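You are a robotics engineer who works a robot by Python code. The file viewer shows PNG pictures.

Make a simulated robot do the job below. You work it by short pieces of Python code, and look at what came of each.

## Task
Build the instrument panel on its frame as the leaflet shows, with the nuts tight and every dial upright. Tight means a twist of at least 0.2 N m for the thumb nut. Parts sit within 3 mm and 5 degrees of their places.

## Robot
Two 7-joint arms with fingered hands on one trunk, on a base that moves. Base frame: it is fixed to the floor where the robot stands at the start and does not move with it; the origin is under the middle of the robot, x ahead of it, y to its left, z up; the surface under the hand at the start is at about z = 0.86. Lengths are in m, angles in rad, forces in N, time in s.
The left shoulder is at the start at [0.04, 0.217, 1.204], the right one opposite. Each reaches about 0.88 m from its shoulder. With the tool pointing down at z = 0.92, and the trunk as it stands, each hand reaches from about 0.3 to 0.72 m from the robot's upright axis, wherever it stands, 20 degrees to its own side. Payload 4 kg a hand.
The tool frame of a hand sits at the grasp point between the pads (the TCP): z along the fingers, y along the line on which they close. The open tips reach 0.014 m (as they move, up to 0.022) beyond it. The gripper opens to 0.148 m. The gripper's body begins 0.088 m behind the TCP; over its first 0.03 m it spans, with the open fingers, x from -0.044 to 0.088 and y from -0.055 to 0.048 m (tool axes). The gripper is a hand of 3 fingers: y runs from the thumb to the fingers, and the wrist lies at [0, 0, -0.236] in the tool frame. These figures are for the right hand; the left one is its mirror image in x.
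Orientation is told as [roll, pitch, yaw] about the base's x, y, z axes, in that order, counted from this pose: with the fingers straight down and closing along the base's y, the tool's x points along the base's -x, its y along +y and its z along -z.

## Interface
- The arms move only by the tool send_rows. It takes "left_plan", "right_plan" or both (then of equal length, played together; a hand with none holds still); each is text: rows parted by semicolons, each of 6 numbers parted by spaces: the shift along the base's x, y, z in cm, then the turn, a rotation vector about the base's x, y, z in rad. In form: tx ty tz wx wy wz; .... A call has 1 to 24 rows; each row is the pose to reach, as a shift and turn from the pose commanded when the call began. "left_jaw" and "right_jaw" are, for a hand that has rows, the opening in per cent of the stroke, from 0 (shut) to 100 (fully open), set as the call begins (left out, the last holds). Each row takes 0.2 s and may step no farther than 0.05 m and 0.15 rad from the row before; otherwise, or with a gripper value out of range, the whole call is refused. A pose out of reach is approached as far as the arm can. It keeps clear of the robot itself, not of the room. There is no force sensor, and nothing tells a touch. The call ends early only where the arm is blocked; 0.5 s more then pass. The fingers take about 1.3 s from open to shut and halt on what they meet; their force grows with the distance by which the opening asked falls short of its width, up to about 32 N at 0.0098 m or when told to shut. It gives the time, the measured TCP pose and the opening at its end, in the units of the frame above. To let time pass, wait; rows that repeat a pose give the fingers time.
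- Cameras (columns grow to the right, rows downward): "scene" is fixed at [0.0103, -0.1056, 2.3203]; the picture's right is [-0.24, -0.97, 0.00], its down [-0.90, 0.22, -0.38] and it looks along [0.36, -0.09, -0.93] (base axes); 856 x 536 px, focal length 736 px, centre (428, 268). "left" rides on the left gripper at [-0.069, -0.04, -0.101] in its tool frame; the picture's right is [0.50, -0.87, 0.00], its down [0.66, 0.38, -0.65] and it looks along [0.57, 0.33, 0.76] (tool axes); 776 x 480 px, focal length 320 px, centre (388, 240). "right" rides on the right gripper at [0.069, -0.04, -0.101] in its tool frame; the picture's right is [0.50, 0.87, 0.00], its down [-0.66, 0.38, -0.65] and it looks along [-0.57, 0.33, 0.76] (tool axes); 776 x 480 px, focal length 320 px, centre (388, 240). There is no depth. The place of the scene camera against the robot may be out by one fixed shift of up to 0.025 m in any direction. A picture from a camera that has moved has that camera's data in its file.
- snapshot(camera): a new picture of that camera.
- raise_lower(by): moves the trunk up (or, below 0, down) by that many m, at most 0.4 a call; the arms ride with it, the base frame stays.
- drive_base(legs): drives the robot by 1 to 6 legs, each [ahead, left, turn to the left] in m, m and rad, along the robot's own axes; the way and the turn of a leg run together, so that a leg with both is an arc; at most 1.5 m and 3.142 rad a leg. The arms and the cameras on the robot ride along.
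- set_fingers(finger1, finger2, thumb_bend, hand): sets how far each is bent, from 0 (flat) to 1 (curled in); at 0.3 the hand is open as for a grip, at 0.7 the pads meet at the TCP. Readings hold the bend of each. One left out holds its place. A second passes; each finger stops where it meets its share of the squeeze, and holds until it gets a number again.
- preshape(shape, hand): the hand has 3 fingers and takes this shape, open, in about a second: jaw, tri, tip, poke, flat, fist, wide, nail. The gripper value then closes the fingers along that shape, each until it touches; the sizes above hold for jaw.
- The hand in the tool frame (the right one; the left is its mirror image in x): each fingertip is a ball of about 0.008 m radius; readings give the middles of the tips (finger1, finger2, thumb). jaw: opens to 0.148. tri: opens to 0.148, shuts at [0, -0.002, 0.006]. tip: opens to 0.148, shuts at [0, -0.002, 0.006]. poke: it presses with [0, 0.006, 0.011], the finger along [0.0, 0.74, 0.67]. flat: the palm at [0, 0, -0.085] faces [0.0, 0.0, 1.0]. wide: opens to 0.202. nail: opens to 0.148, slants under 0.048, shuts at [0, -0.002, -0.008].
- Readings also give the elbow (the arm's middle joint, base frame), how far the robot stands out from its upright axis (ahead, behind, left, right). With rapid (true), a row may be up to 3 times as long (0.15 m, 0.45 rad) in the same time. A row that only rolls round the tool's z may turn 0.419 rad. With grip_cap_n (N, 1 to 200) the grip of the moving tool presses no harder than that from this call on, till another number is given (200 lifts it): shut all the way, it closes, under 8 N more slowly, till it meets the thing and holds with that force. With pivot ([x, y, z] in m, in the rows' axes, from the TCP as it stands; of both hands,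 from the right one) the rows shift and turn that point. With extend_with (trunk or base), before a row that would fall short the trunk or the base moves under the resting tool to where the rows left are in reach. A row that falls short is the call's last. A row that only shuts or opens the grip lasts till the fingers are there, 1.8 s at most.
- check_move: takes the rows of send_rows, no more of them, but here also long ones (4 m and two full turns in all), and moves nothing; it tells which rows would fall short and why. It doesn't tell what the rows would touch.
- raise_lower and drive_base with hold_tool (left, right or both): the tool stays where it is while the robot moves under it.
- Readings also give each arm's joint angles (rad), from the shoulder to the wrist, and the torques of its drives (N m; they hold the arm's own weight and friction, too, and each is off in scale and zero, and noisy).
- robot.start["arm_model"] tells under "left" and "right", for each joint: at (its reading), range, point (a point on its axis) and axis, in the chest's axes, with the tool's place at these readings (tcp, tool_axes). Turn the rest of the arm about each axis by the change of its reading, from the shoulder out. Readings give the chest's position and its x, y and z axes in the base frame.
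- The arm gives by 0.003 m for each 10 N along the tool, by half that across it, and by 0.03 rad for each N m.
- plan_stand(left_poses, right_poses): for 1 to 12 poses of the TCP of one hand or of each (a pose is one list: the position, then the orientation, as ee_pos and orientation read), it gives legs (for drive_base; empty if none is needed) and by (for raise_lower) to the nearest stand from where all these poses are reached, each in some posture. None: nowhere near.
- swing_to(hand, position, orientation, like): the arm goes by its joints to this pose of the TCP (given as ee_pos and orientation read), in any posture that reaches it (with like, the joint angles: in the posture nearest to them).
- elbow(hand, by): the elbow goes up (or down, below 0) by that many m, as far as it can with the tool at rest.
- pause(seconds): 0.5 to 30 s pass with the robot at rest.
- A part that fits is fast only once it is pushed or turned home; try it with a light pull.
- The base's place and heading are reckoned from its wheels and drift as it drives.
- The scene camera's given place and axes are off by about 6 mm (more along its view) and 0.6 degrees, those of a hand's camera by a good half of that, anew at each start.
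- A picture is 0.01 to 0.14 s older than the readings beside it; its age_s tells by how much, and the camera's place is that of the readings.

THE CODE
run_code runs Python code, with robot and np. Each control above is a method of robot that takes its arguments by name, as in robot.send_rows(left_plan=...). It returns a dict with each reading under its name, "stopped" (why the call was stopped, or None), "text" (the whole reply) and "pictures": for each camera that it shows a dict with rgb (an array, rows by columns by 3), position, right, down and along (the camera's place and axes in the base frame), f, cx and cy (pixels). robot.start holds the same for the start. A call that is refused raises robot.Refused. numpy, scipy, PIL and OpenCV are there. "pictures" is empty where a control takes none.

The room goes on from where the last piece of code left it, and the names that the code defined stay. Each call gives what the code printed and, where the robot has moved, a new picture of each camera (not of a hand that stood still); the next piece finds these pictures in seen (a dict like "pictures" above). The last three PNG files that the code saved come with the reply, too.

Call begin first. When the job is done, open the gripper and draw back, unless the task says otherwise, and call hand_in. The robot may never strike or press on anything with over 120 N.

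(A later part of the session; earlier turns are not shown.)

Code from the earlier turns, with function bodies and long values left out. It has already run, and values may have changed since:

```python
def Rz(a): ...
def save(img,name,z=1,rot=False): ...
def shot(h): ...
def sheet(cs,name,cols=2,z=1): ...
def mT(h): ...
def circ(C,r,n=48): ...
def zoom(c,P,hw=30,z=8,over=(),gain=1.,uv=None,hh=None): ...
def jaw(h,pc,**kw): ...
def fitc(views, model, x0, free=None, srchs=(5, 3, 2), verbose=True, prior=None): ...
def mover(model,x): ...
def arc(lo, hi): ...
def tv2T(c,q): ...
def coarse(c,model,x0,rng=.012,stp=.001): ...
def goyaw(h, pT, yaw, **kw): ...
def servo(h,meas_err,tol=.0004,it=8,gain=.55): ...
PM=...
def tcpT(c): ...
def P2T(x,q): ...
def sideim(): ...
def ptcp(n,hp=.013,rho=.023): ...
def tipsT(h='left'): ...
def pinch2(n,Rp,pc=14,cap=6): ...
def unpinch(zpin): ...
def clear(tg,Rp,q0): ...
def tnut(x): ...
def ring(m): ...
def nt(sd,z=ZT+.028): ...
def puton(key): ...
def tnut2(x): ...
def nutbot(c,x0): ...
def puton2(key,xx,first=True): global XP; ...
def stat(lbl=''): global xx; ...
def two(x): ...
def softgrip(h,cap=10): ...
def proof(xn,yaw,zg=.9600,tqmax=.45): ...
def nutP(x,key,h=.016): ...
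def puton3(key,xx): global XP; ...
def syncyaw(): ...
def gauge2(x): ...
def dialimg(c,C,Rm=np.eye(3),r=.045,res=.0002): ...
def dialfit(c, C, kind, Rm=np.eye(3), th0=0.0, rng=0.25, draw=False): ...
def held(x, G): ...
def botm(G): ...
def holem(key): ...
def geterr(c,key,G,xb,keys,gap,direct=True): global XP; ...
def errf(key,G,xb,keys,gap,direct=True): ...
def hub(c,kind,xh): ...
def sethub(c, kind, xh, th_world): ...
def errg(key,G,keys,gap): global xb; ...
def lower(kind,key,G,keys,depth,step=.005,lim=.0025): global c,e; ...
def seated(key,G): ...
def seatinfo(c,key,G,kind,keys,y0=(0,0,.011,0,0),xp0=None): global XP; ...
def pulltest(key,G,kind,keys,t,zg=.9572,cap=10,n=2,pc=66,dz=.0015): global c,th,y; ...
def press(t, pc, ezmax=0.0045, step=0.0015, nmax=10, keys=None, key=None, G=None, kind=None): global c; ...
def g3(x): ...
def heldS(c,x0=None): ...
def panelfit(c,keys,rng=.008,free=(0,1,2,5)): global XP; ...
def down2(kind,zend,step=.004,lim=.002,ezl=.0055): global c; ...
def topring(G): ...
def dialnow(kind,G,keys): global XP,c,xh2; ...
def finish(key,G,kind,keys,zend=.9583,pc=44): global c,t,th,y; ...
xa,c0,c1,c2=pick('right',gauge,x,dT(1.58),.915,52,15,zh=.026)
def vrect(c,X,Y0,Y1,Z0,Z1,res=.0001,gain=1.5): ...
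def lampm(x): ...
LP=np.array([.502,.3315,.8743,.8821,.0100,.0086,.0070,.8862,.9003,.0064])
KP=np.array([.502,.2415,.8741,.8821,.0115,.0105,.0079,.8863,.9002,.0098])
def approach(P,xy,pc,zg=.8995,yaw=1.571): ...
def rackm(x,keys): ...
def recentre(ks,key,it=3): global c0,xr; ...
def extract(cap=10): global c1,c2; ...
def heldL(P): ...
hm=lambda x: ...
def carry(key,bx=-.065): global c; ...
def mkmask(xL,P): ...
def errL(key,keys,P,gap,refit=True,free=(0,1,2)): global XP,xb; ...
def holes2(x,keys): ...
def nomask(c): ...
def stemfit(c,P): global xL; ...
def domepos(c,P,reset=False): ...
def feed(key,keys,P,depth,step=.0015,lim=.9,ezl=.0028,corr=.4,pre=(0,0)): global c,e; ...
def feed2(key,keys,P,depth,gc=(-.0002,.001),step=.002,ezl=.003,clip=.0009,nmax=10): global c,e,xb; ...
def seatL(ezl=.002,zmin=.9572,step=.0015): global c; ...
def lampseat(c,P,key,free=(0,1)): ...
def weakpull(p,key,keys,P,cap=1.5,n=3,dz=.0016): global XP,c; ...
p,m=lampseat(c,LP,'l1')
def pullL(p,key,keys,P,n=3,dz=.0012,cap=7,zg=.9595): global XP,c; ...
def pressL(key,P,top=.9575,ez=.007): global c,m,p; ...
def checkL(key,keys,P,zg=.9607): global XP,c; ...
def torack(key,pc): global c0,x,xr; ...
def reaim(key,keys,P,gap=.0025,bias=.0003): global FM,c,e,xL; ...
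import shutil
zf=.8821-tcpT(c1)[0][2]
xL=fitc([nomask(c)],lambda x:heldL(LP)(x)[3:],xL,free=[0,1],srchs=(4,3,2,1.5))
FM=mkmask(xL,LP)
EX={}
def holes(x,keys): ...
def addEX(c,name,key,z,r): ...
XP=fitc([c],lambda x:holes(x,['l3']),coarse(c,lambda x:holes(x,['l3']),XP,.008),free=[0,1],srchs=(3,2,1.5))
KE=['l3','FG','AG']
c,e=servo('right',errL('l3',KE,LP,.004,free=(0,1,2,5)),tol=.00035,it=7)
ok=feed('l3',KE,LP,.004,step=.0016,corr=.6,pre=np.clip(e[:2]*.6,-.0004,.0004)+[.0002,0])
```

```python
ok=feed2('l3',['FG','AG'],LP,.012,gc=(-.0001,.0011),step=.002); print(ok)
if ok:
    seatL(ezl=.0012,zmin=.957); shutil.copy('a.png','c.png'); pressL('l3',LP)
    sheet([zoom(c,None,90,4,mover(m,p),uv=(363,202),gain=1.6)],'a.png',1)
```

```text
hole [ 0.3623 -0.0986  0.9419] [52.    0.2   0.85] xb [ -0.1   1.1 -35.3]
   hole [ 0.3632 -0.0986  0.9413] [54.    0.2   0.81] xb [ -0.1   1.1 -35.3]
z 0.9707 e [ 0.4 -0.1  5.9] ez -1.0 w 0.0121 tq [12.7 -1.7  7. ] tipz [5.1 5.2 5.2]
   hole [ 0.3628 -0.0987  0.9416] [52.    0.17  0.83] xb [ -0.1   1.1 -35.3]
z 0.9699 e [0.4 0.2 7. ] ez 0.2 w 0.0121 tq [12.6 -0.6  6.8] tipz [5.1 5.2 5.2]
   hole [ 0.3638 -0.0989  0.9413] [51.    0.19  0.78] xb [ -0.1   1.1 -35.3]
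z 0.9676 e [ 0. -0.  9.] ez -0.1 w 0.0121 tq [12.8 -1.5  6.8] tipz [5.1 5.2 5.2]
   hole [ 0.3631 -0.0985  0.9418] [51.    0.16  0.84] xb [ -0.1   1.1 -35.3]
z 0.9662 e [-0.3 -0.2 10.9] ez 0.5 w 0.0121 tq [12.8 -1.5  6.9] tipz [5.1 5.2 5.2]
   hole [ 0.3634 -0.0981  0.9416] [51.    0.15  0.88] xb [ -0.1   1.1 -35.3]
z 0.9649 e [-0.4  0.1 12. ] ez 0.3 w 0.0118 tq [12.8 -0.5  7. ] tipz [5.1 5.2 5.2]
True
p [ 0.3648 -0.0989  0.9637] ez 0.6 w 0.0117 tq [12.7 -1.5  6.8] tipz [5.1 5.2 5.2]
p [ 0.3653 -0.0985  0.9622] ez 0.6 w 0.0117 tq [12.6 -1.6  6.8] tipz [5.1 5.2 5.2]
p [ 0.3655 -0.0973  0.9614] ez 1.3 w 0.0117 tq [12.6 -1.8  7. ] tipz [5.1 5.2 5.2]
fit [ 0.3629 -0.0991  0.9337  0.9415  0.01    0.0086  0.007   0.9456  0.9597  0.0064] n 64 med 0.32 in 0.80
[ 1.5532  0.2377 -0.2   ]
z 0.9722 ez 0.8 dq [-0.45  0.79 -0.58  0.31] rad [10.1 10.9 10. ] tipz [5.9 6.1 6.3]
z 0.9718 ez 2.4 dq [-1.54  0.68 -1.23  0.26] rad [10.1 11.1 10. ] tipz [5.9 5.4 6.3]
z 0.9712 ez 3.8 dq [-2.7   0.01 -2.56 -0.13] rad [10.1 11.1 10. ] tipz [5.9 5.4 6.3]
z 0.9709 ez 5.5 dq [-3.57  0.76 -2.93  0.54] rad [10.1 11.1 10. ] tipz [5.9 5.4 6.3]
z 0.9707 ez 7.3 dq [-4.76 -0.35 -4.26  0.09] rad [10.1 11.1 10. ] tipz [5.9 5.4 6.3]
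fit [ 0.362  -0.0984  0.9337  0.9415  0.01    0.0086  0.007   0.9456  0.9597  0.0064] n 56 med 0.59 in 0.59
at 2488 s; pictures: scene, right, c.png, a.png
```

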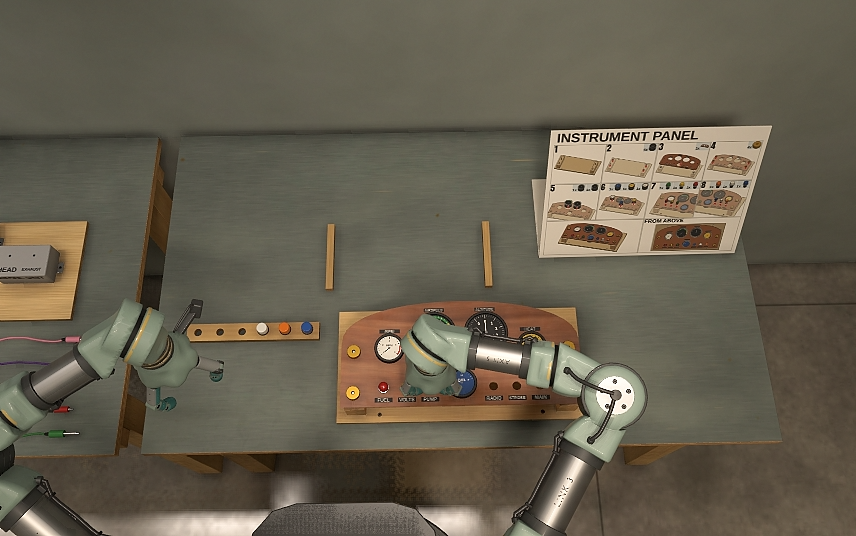

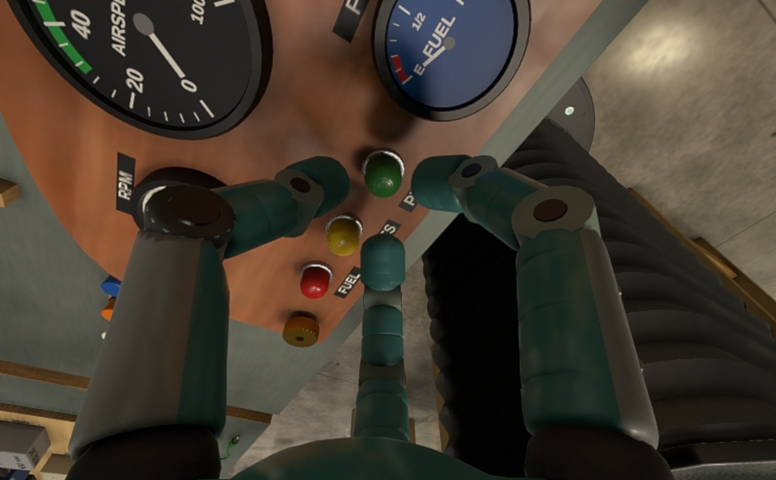

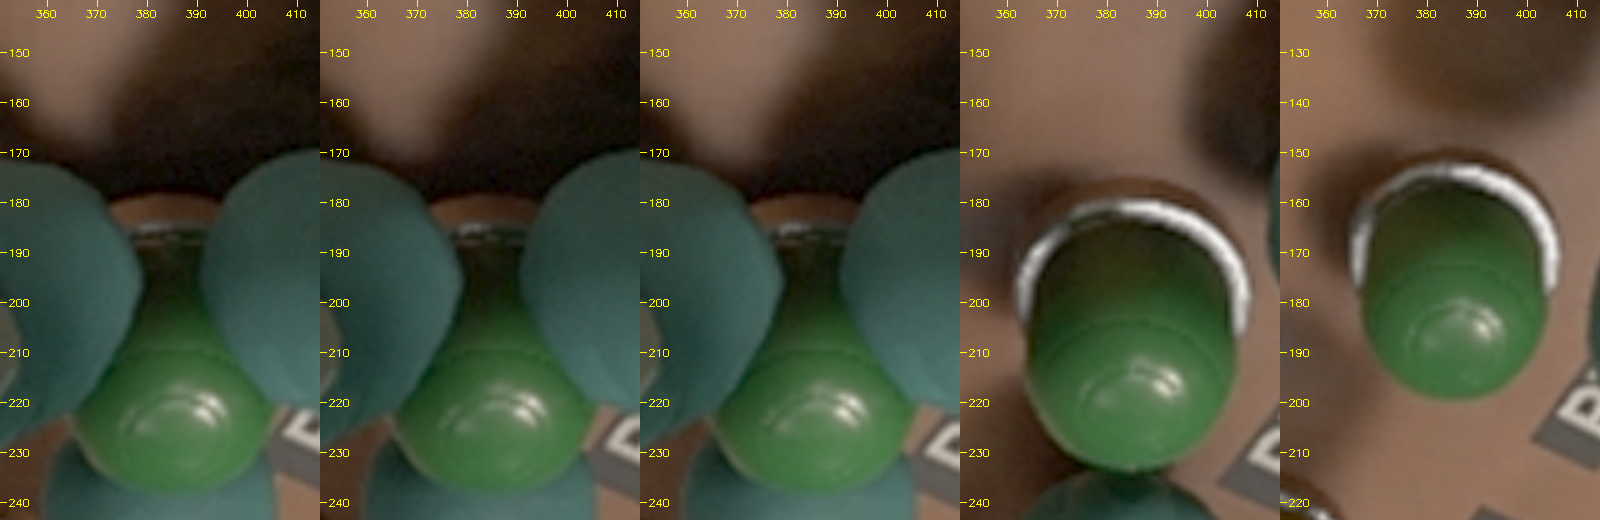

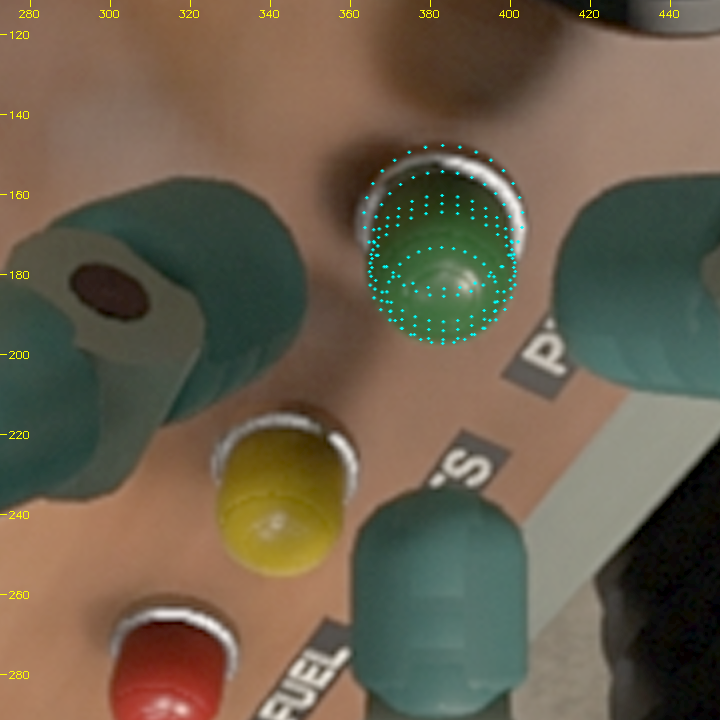

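```python
goyaw('right',[.363,-.098,1.0],1.571,hold=0,jaw=66,grip_cap_n=30); goyaw('right',[.50,-.075,1.0],2.62,hold=1); goyaw('right',[.50,-.075,.982],2.62,hold=1,step=.01); cs1=shot('right')
goyaw('right',[.48,-.075,1.02],2.62,hold=1,step=.02)
XP=fitc([cs1],lambda x:holes(x,['k1','k2']),coarse(cs1,lambda x:holes(x,['k1','k2']),np.array([.3515,-.158,.9415,0,0,.005]),.006),free=[0,1],srchs=(3,2,1.5))
ps=[lampseat(cs1,LP,k) for k in('l1','l2','l3')]
print([np.round((p_[:2]-P2T(XP,[*PM[k][:2],0])[:2])*1e3,1) for (p_,m_),k in zip(ps,('l1','l2','l3'))])
save(vrect(cs1,XP[0]+.0108,-.20,.0+.02,.93,.975,res=.000125),'a.png')
```

```text
fit [ 0.3488 -0.1614  0.9415  0.      0.      0.005 ] n 25 med 0.43 in 0.56
fit [ 0.3605 -0.0112  0.9337  0.9415  0.01    0.0086  0.007   0.9456  0.9597  0.0064] n 71 med 0.19 in 0.93
fit [ 0.3609 -0.0548  0.9337  0.9415  0.01    0.0086  0.007   0.9456  0.9597  0.0064] n 67 med 0.25 in 0.78
fit [ 0.361  -0.0998  0.9337  0.9415  0.01    0.0086  0.007   0.9456  0.9597  0.0064] n 72 med 0.28 in 0.94
[array([1.6, 2.2]), array([1.8, 2.6]), array([1.7, 1.5])]
at 2493 s; pictures: scene, right, a.png
```

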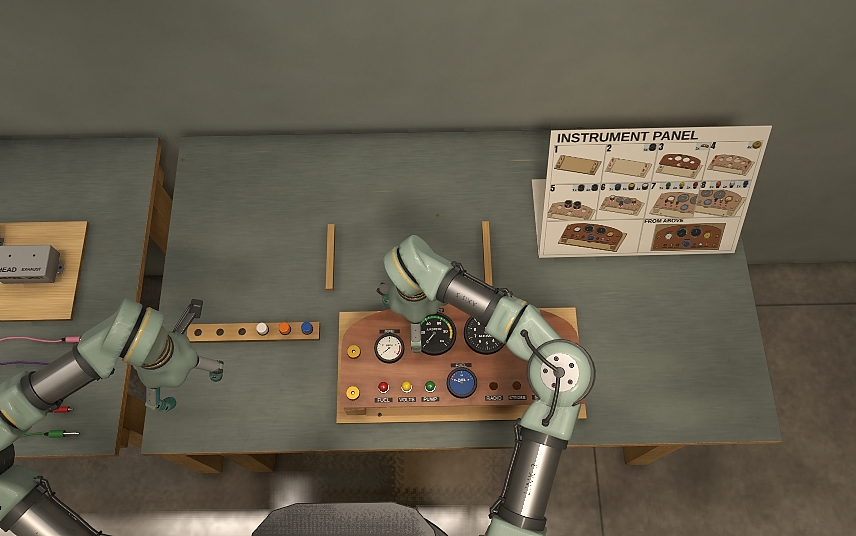

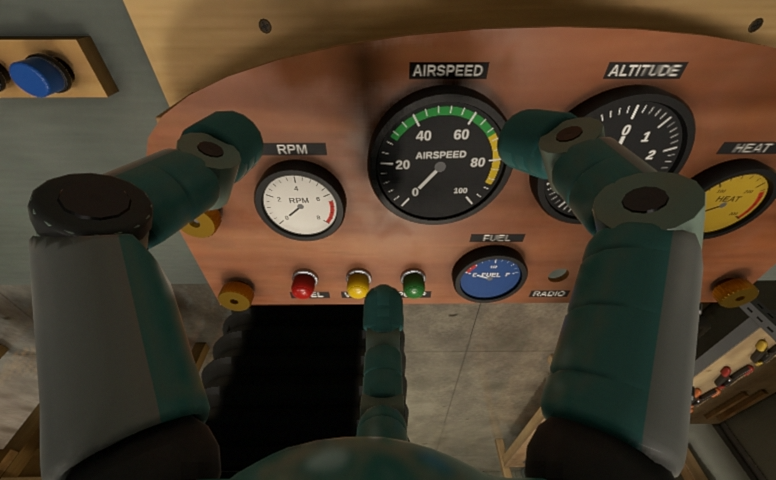

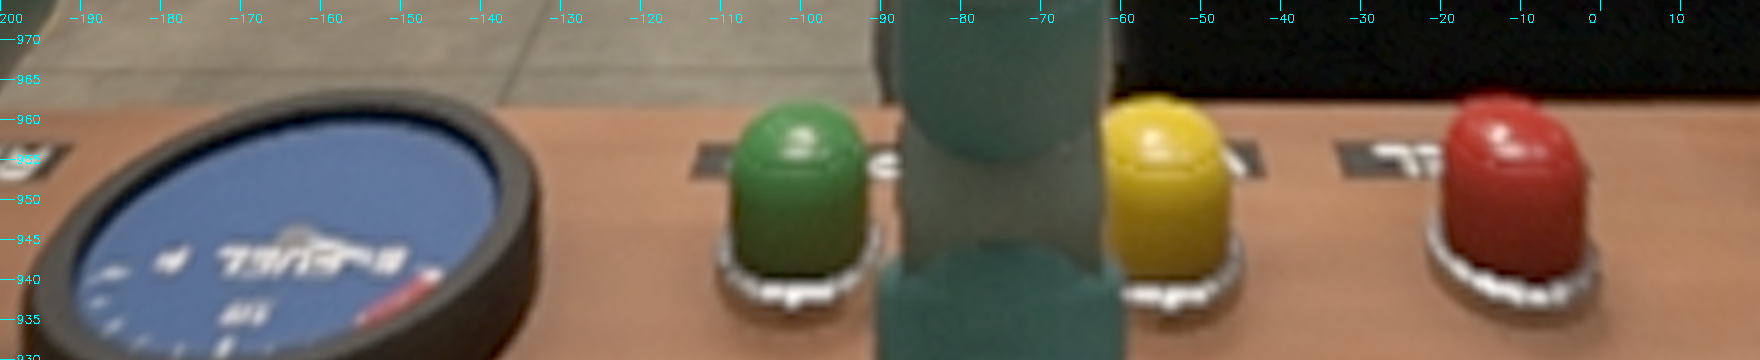

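```python
goyaw('right',[.45,-.09,1.02],1.571,jaw=23)
torack('blue',23); recentre(None,'blue'); print(mT('right')[0]); shutil.copy('a.png','b.png')
```

```text
base [0.0402, 0.2796, -0.227] T [-0.0237  0.2815] -0.006141949469686882
fit [0.5016 0.1486 0.8741 0.8821 0.0115 0.0105 0.0079 0.8863 0.9002 0.0098] n 80 med 0.45 in 0.64
fit [0.5018 0.1488 0.8741 0.8821 0.0115 0.0105 0.0079 0.8863 0.9002 0.0098] n 84 med 0.50 in 0.61
fine [-0.726   0.3346  0.    ]
fit [0.501  0.1482 0.8741 0.8821 0.0115 0.0105 0.0079 0.8863 0.9002 0.0098] n 78 med 0.56 in 0.56
rel [-0.1 -1. ] z 0.8995
e [ 0.1 -0.5] [78.    0.55  0.58]
[0.5011 0.1491 0.8995]
at 2506 s; pictures: scene, right, left, a.png, b.png
```

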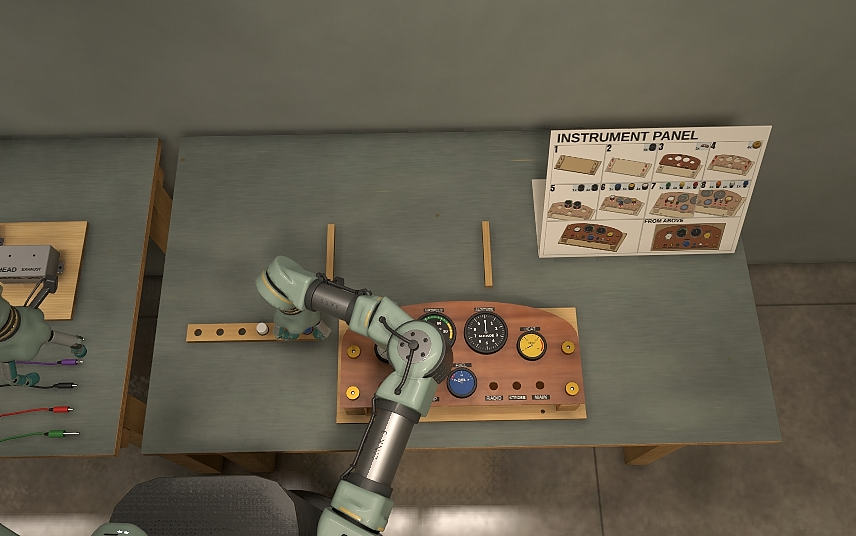

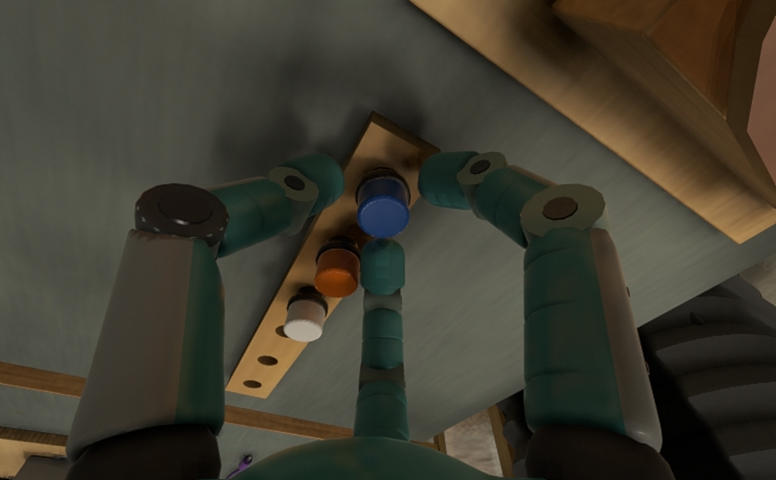

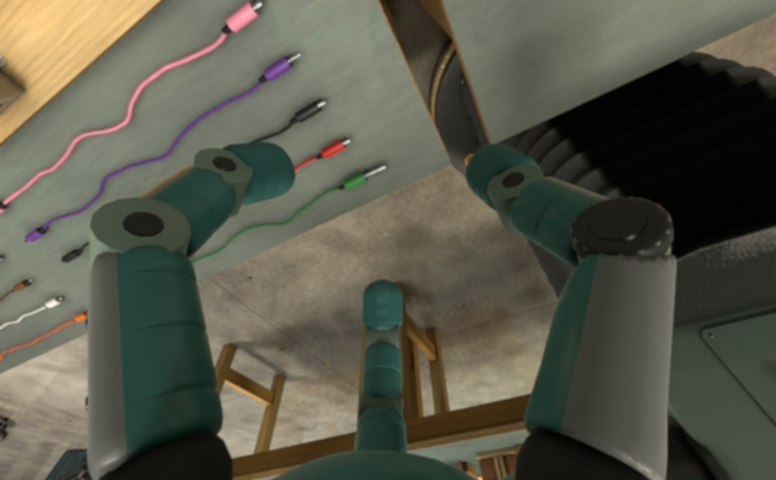

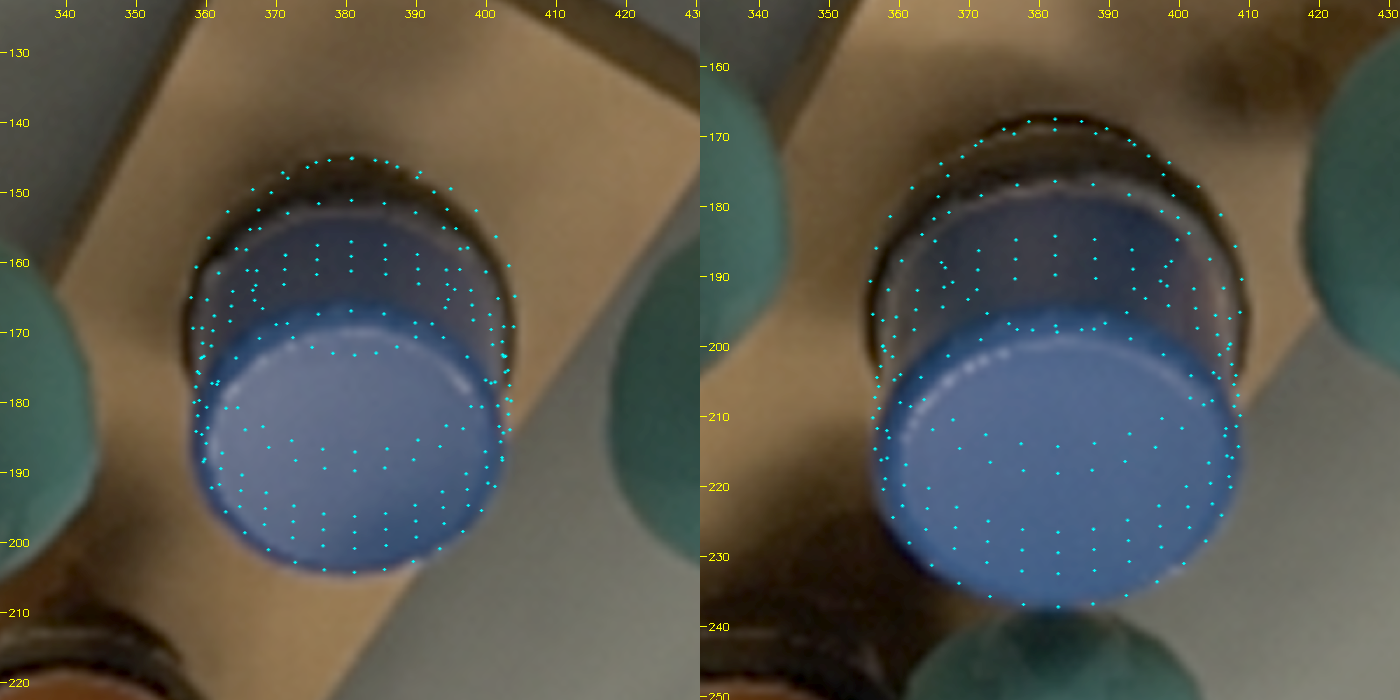

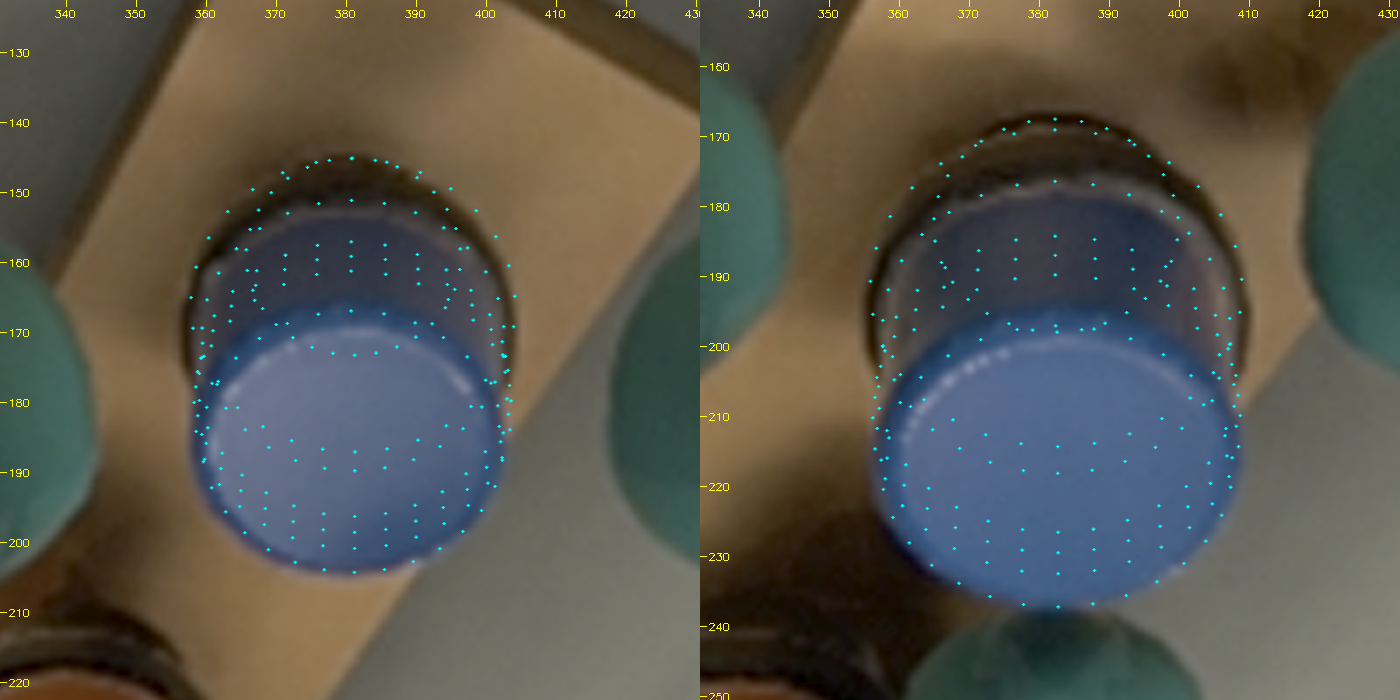

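```python
extract(cap=8)
zf=.8821-tcpT(c1)[0][2]; print(zf)
xL=fitc([nomask(c2)],heldL(KP),[0,.0005,zf,.0197,.0074,0,0],free=[0,1,3,4],srchs=(3,2,1.5))
save(zoom(nomask(c2),None,45,7,mover(heldL(KP),xL),uv=(382,182),hh=60,gain=1.8),'b.png')
```

```text
right w 0.018 bend [0.65, 0.66, 0.65] tips [[0.0148, 0.0073, 0.0045], [-0.0137, 0.0081, 0.0056], [-0.0001, -0.0154, 0.005]]
ez -0.2 0.018 [15.5 -0.1  7.3]
ez 0.2 0.018 [15.6 -0.3  7.2]
ez 0.7 0.018 [15.6 -0.9  7.3]
ez -1.2 0.018 [15.5 -0.1  7.4]
right w 0.018 bend [0.65, 0.66, 0.65] tips [[0.0148, 0.0073, 0.0045], [-0.0137, 0.0081, 0.0056], [-0.0001, -0.0154, 0.005]]
-0.01859999999999995
fit [ 0.001   0.0012 -0.0186  0.0213  0.0079  0.      0.    ] n 72 med 0.37 in 0.68
at 2513 s; pictures: scene, right, a.png, b.png
```

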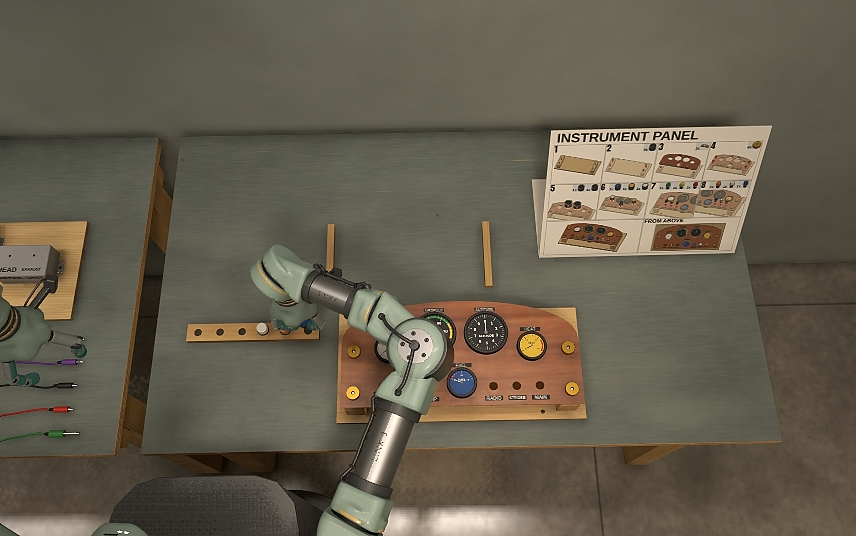

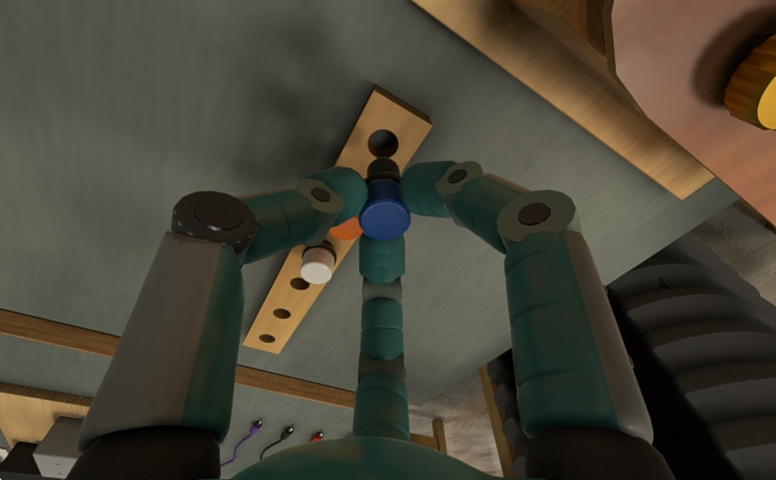

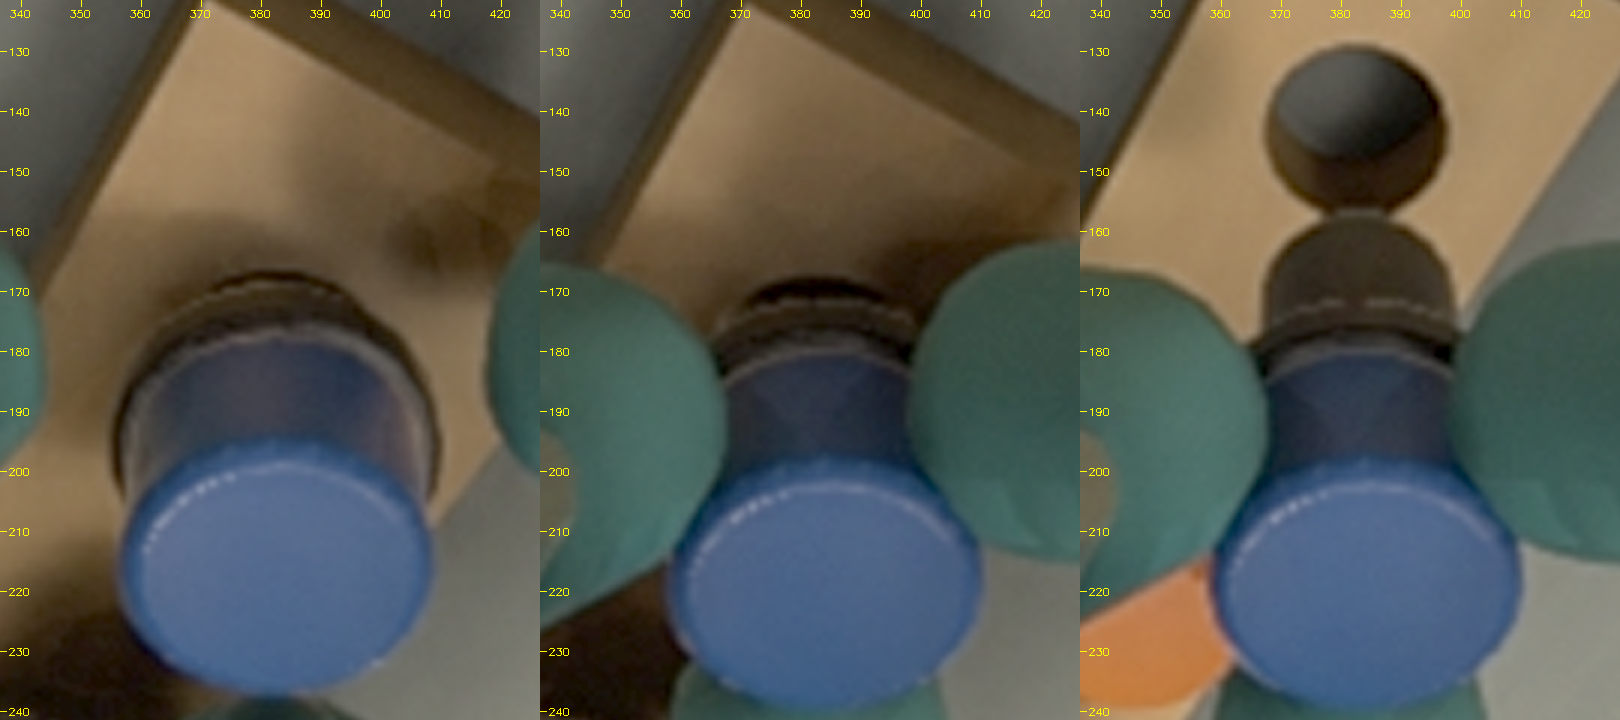

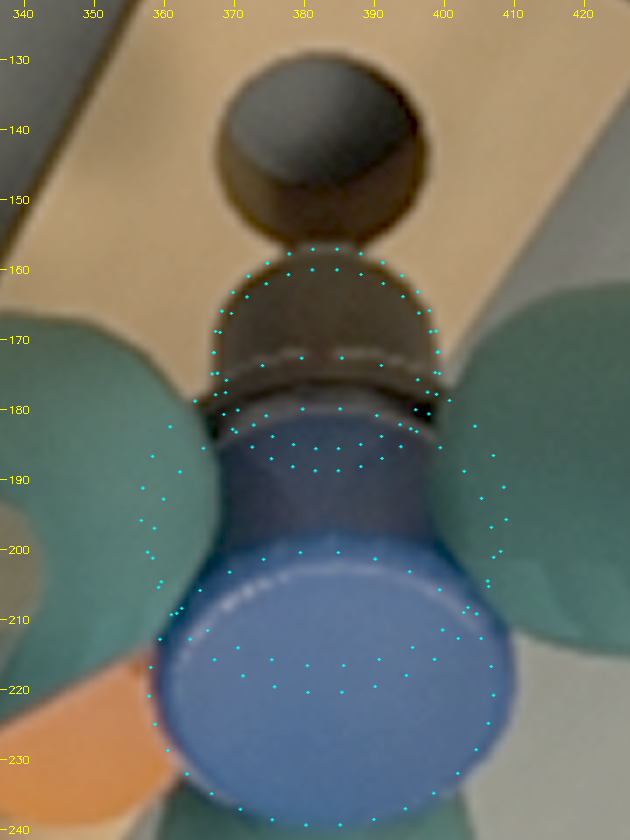

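```python
XP[:]=[0.352,-0.158,0.9415,0,0,0.004]
for k in ('k1','k2','k3'): PM[k]=(*PM[k][:2],.0083)
carry('k1')
xL[2]=-.0178; xL[3]=.0187; xL[4]=.0075; m=lambda x:heldL(KP)(x)[3:]; xL=fitc([nomask(c)],m,coarse(nomask(c),m,xL,.003,.0004),free=[0,1],srchs=(3,2,1.5)); FM=mkmask(xL,KP); c['fm']=FM
KE=['k1','k2']; XP=fitc([c],lambda x:holes(x,KE),coarse(c,lambda x:holes(x,KE),XP,.008),free=[0,1,2,5],srchs=(3,2,1.5))
xx=fitc([c],lambda x:holes2(x,KE),np.r_[XP,.0083],free=[0,1,2,5,6],srchs=(2,1.5,1.5))
save(zoom(c,None,70,7,mover(lambda x:holes(x,KE),XP)+[circ(tv2T(c,heldL(KP)(xL)[3][0]),xL[4])],uv=(405,125),hh=75,gain=1.3),'a.png')
```

```text
base [-0.0748, -0.0589, -0.234] T [-0.0596 -0.0742] -0.4072124060612635
right w 0.0182 bend [0.65, 0.66, 0.65] tips [[0.0145, 0.0082, 0.0048], [-0.0138, 0.0091, 0.0051], [-0.0001, -0.0154, 0.005]]
fit [-0.0008  0.0004 -0.0178  0.0187  0.0075  0.      0.    ] n 29 med 0.21 in 0.97
fit [ 0.3534 -0.1626  0.9415  0.      0.     -0.0021] n 141 med 0.30 in 0.96
fit [ 0.3533 -0.1626  0.9414  0.      0.     -0.0015  0.0083] n 140 med 0.29 in 0.96
at 2521 s; pictures: scene, right, left, a.png
```

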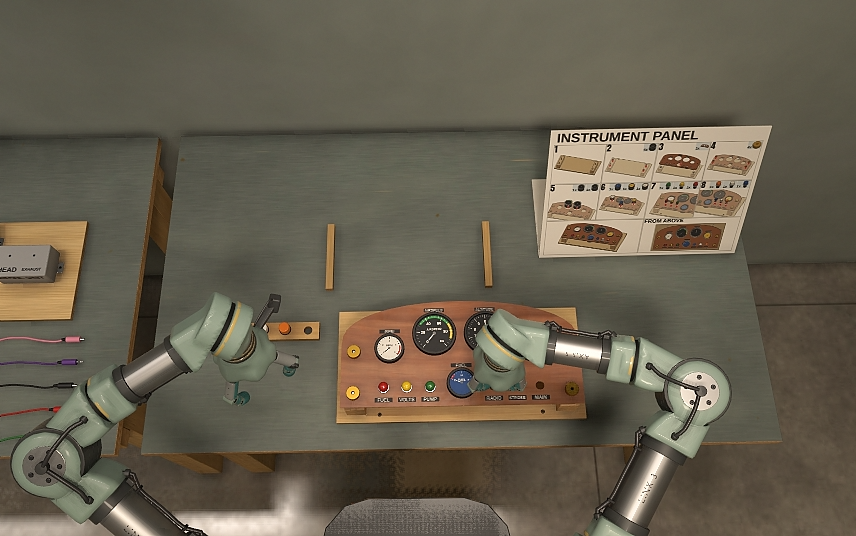

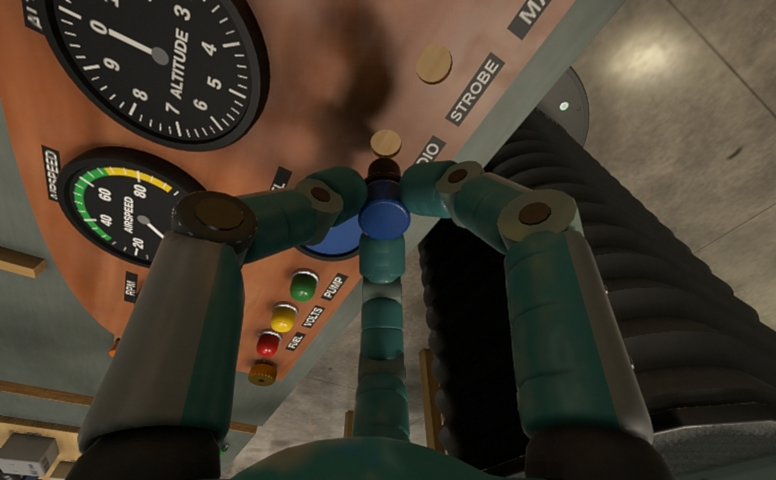

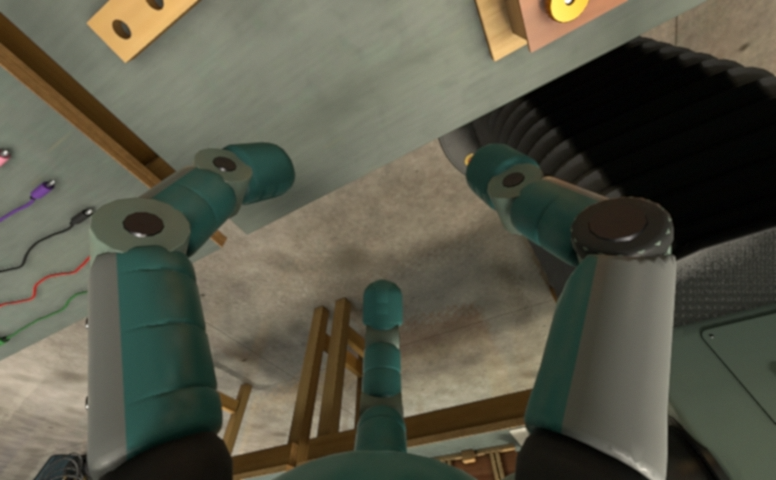

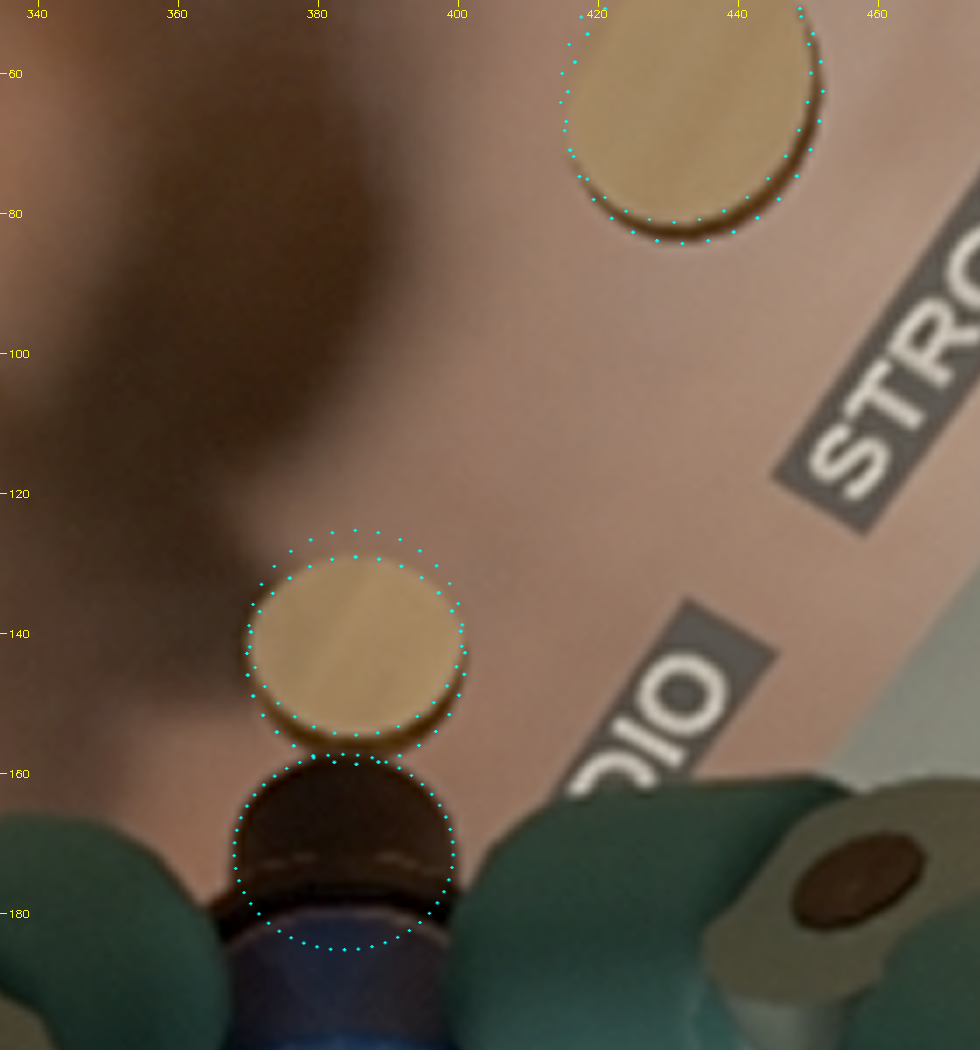

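```python
c,e=servo('right',errL('k1',KE,KP,.004,free=(0,1,2,5)),tol=.00035,it=7)
ok=feed('k1',KE,KP,.004,step=.0016,corr=.5,pre=np.clip(e[:2]*.6,-.0004,.0004)+[.0002,0],lim=1.2); print(ok)
```

```text
hole [ 0.3641 -0.2227  0.9416] [142.     0.28   0.96] xb [ -0.84   0.43 -36.5 ]
  err mm [  0.46  -2.69 -20.52] z 1.0026
   hole [ 0.3629 -0.2217  0.9406] [103.     0.18   0.96] xb [ -0.86   0.48 -36.5 ]
  err mm [ 0.27  1.26 -4.62] z 0.9857
   hole [ 0.3638 -0.2232  0.9405] [102.     0.15   0.95] xb [ -0.84   0.47 -36.5 ]
  err mm [ 0.32  0.57 -1.29] z 0.9823
   hole [ 0.3633 -0.2216  0.9404] [104.     0.17   0.94] xb [ -0.83   0.47 -36.5 ]
  err mm [ 0.01 -0.44 -0.7 ] z 0.9816
   hole [ 0.3632 -0.2216  0.9405] [104.     0.18   0.89] xb [ -0.85   0.47 -36.5 ]
  err mm [-0.18 -0.56 -0.53] z 0.9815
   hole [ 0.3632 -0.2217  0.9405] [104.     0.19   0.88] xb [ -0.85   0.49 -36.5 ]
  err mm [-0.11 -0.6  -0.48] z 0.9815
   hole [ 0.3633 -0.2217  0.9406] [104.     0.16   0.89] xb [ -0.85   0.5  -36.5 ]
  err mm [-0.24 -0.06 -0.17] z 0.9813
   hole [ 0.3633 -0.2217  0.9406] [104.     0.17   0.9 ] xb [ -0.85   0.5  -36.5 ]
   hole [ 0.3627 -0.2222  0.9416] [100.     0.16   0.89] xb [ -0.85   0.5  -36.5 ]
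z 0.9810 e [-0.4  0.4 -2.9] dome [-0.06  0.21 -0.08] ez -0.3 w 0.0182 tq [12.6 -1.7  6.9]
   hole [ 0.3643 -0.223   0.9414] [94.    0.18  0.93] xb [ -0.85   0.5  -36.5 ]
z 0.9785 e [-0.  -0.2 -0.7] dome [-0.05  0.19 -0.09] ez -1.2 w 0.0182 tq [12.7 -0.7  6.8]
   hole [ 0.3638 -0.2229  0.9431] [75.    0.31  1.  ] xb [ -0.85   0.5  -36.5 ]
z 0.9781 e [0.1 0.2 1.5] dome [ 0.02  0.16 -0.  ] ez -0.0 w 0.0182 tq [12.6 -0.7  6.7]
   hole [ 0.3642 -0.2232  0.9431] [76.    0.33  1.  ] xb [ -0.85   0.5  -36.5 ]
z 0.9757 e [-0.2  0.   3.9] dome [ 0.27 -0.4   0.22] ez -0.8 w 0.017 tq [12.9 -1.4  7. ]
True
at 2527 s; pictures: scene, right, a.png
```

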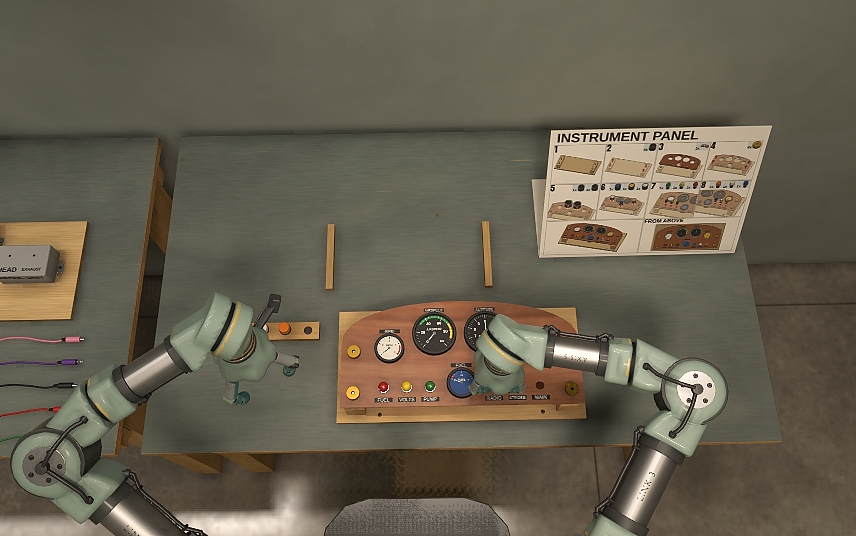

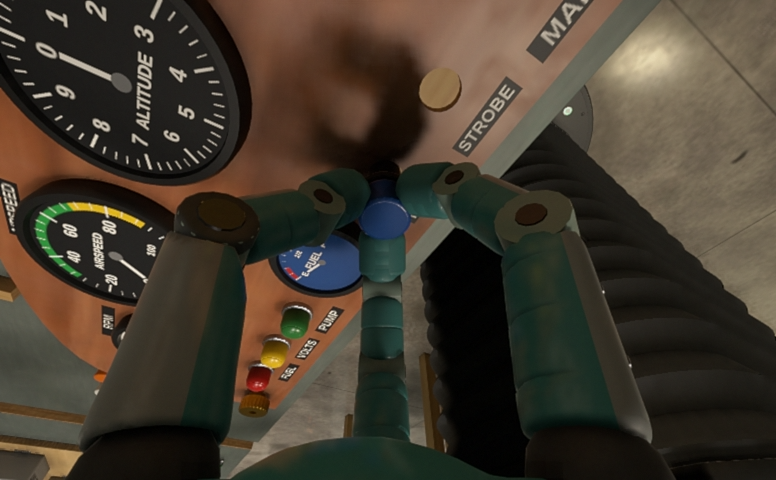

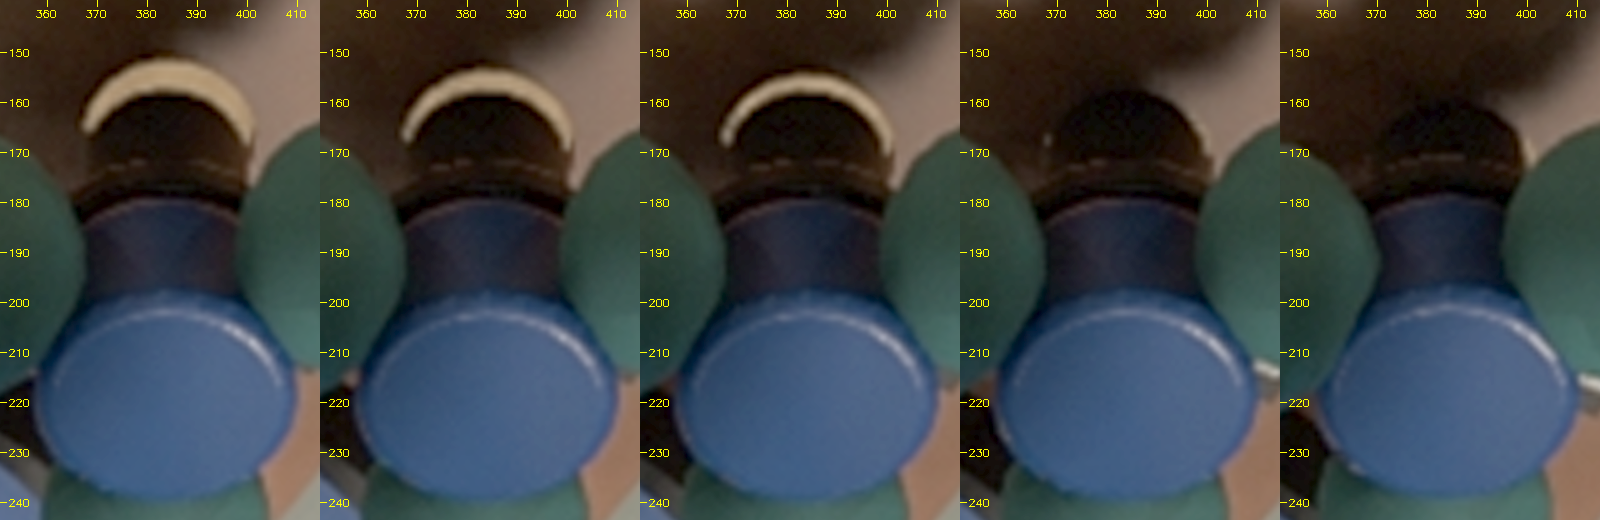

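```python
def pressK(key,P=KP,top=.9590,ez=.007):
    global c,p,m
    c=shot('right'); XP[2]=.9415; p,m=lampseat(c,P,key); jaw('right',1,grip_cap_n=30)
    t=np.array([p[0],p[1],top]); cp=press(t,1,ezmax=ez,step=.002)
    jaw('right',22); c=shot('right'); p,m=lampseat(c,P,key); return cp
ok=feed2('k1',['k2'],KP,.012,gc=(-.0005,.0006),step=.002); print(ok)
if ok:
    seatL(ezl=.0016,zmin=.9575); shutil.copy('a.png','c.png'); cp=pressK('k1')
    sheet([zoom(cp,None,70,4,uv=(373,192),gain=1.6),zoom(c,None,70,4,mover(m,p),uv=(373,192),gain=1.6)],'a.png',2)
```

```text
hole [ 0.3643 -0.2232  0.9431] [76.    0.32  1.  ] xb [ -0.5   0.6 -36.5]
   hole [ 0.3638 -0.223   0.9427] [76.    0.31  0.99] xb [ -0.5   0.6 -36.5]
z 0.9741 e [-0.3 -0.5  5.1] ez -0.4 w 0.0159 tq [12.6 -1.7  6.8] tipz [4.6 4.7 5.1]
   hole [ 0.3623 -0.2223  0.942 ] [73.    0.32  0.99] xb [ -0.5   0.6 -36.5]
z 0.9710 e [ 0.4 -0.1  7.5] ez -1.5 w 0.0159 tq [12.6 -0.7  6.8] tipz [4.6 4.7 5.1]
   hole [ 0.3632 -0.222   0.9436] [73.    0.34  0.93] xb [ -0.5   0.6 -36.5]
z 0.9700 e [ 0.3 -0.3 10.1] ez -0.5 w 0.0159 tq [12.6 -1.6  6.8] tipz [4.6 4.7 5.1]
   hole [ 0.3623 -0.2216  0.942 ] [71.    0.34  0.97] xb [ -0.5   0.6 -36.5]
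z 0.9671 e [ 0.3 -0.  11.4] ez -1.5 w 0.0159 tq [12.6 -0.7  6.8] tipz [4.9 5.3 4.9]
   hole [ 0.3627 -0.223   0.9423] [71.    0.29  0.96] xb [ -0.5   0.6 -36.5]
z 0.9661 e [ 0.2 -0.2 12.7] ez -1.9 w 0.0148 tq [13.  -1.5  6.9] tipz [4.8 5.  4.9]
True
p [ 0.3646 -0.2234  0.9657] ez -0.8 w 0.0145 tq [12.6 -0.6  6.9] tipz [4.8 5.  4.9]
p [ 0.3648 -0.2224  0.9635] ez -1.5 w 0.0145 tq [12.6 -1.4  6.8] tipz [4.8 5.  4.9]
p [ 0.3654 -0.2224  0.9631] ez -0.4 w 0.0145 tq [12.7 -0.6  6.8] tipz [4.8 5.  4.9]
p [ 0.365  -0.2219  0.9615] ez -0.5 w 0.0145 tq [12.7 -1.5  6.7] tipz [4.9 5.  4.9]
p [ 0.3626 -0.2233  0.9595] ez -1.0 w 0.0145 tq [12.8 -0.5  6.8] tipz [4.9 5.  4.9]
p [ 0.3627 -0.2219  0.9589] ez -0.1 w 0.0146 tq [12.1 -1.1  5.9] tipz [4.9 5.  4.9]
p [ 0.3626 -0.2218  0.9588] ez 1.3 w 0.0146 tq [11.4 -0.7  5.4] tipz [4.9 5.  4.9]
p [ 0.3627 -0.2217  0.9587] ez 2.7 w 0.0149 tq [10.3 -1.3  4.2] tipz [4.9 5.  4.9]
fit [ 0.3625 -0.223   0.9335  0.9415  0.0115  0.0105  0.0079  0.9457  0.9596  0.0098] n 69 med 0.23 in 0.90
[-0.7047  0.8084  0.7   ]
z 0.9747 ez 0.0 dq [ 0.25 -0.01  0.16  0.2 ] rad [6.4 6.6 3.2] tipz [5.  6.  6.4]
z 0.9745 ez 1.8 dq [-1.2   0.88 -1.    0.33] rad [6.4 6.6 3.2] tipz [5.  6.  6.4]
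z 0.9744 ez 3.7 dq [-3.27  0.54 -2.86  0.41] rad [6.4 6.6 3.2] tipz [5.  6.  6.4]
z 0.9743 ez 5.6 dq [-3.97 -0.01 -3.59  0.51] rad [6.4 5.3 3.2] tipz [5.  5.9 6.4]
z 0.9742 ez 7.5 dq [-5.36 -0.27 -4.79  0.67] rad [7.1 5.3 3.2] tipz [5.5 5.9 6.4]
fit [ 0.363  -0.2226  0.9335  0.9415  0.0115  0.0105  0.0079  0.9457  0.9596  0.0098] n 68 med 0.24 in 0.78
at 2547 s; pictures: scene, right, c.png, a.png
```

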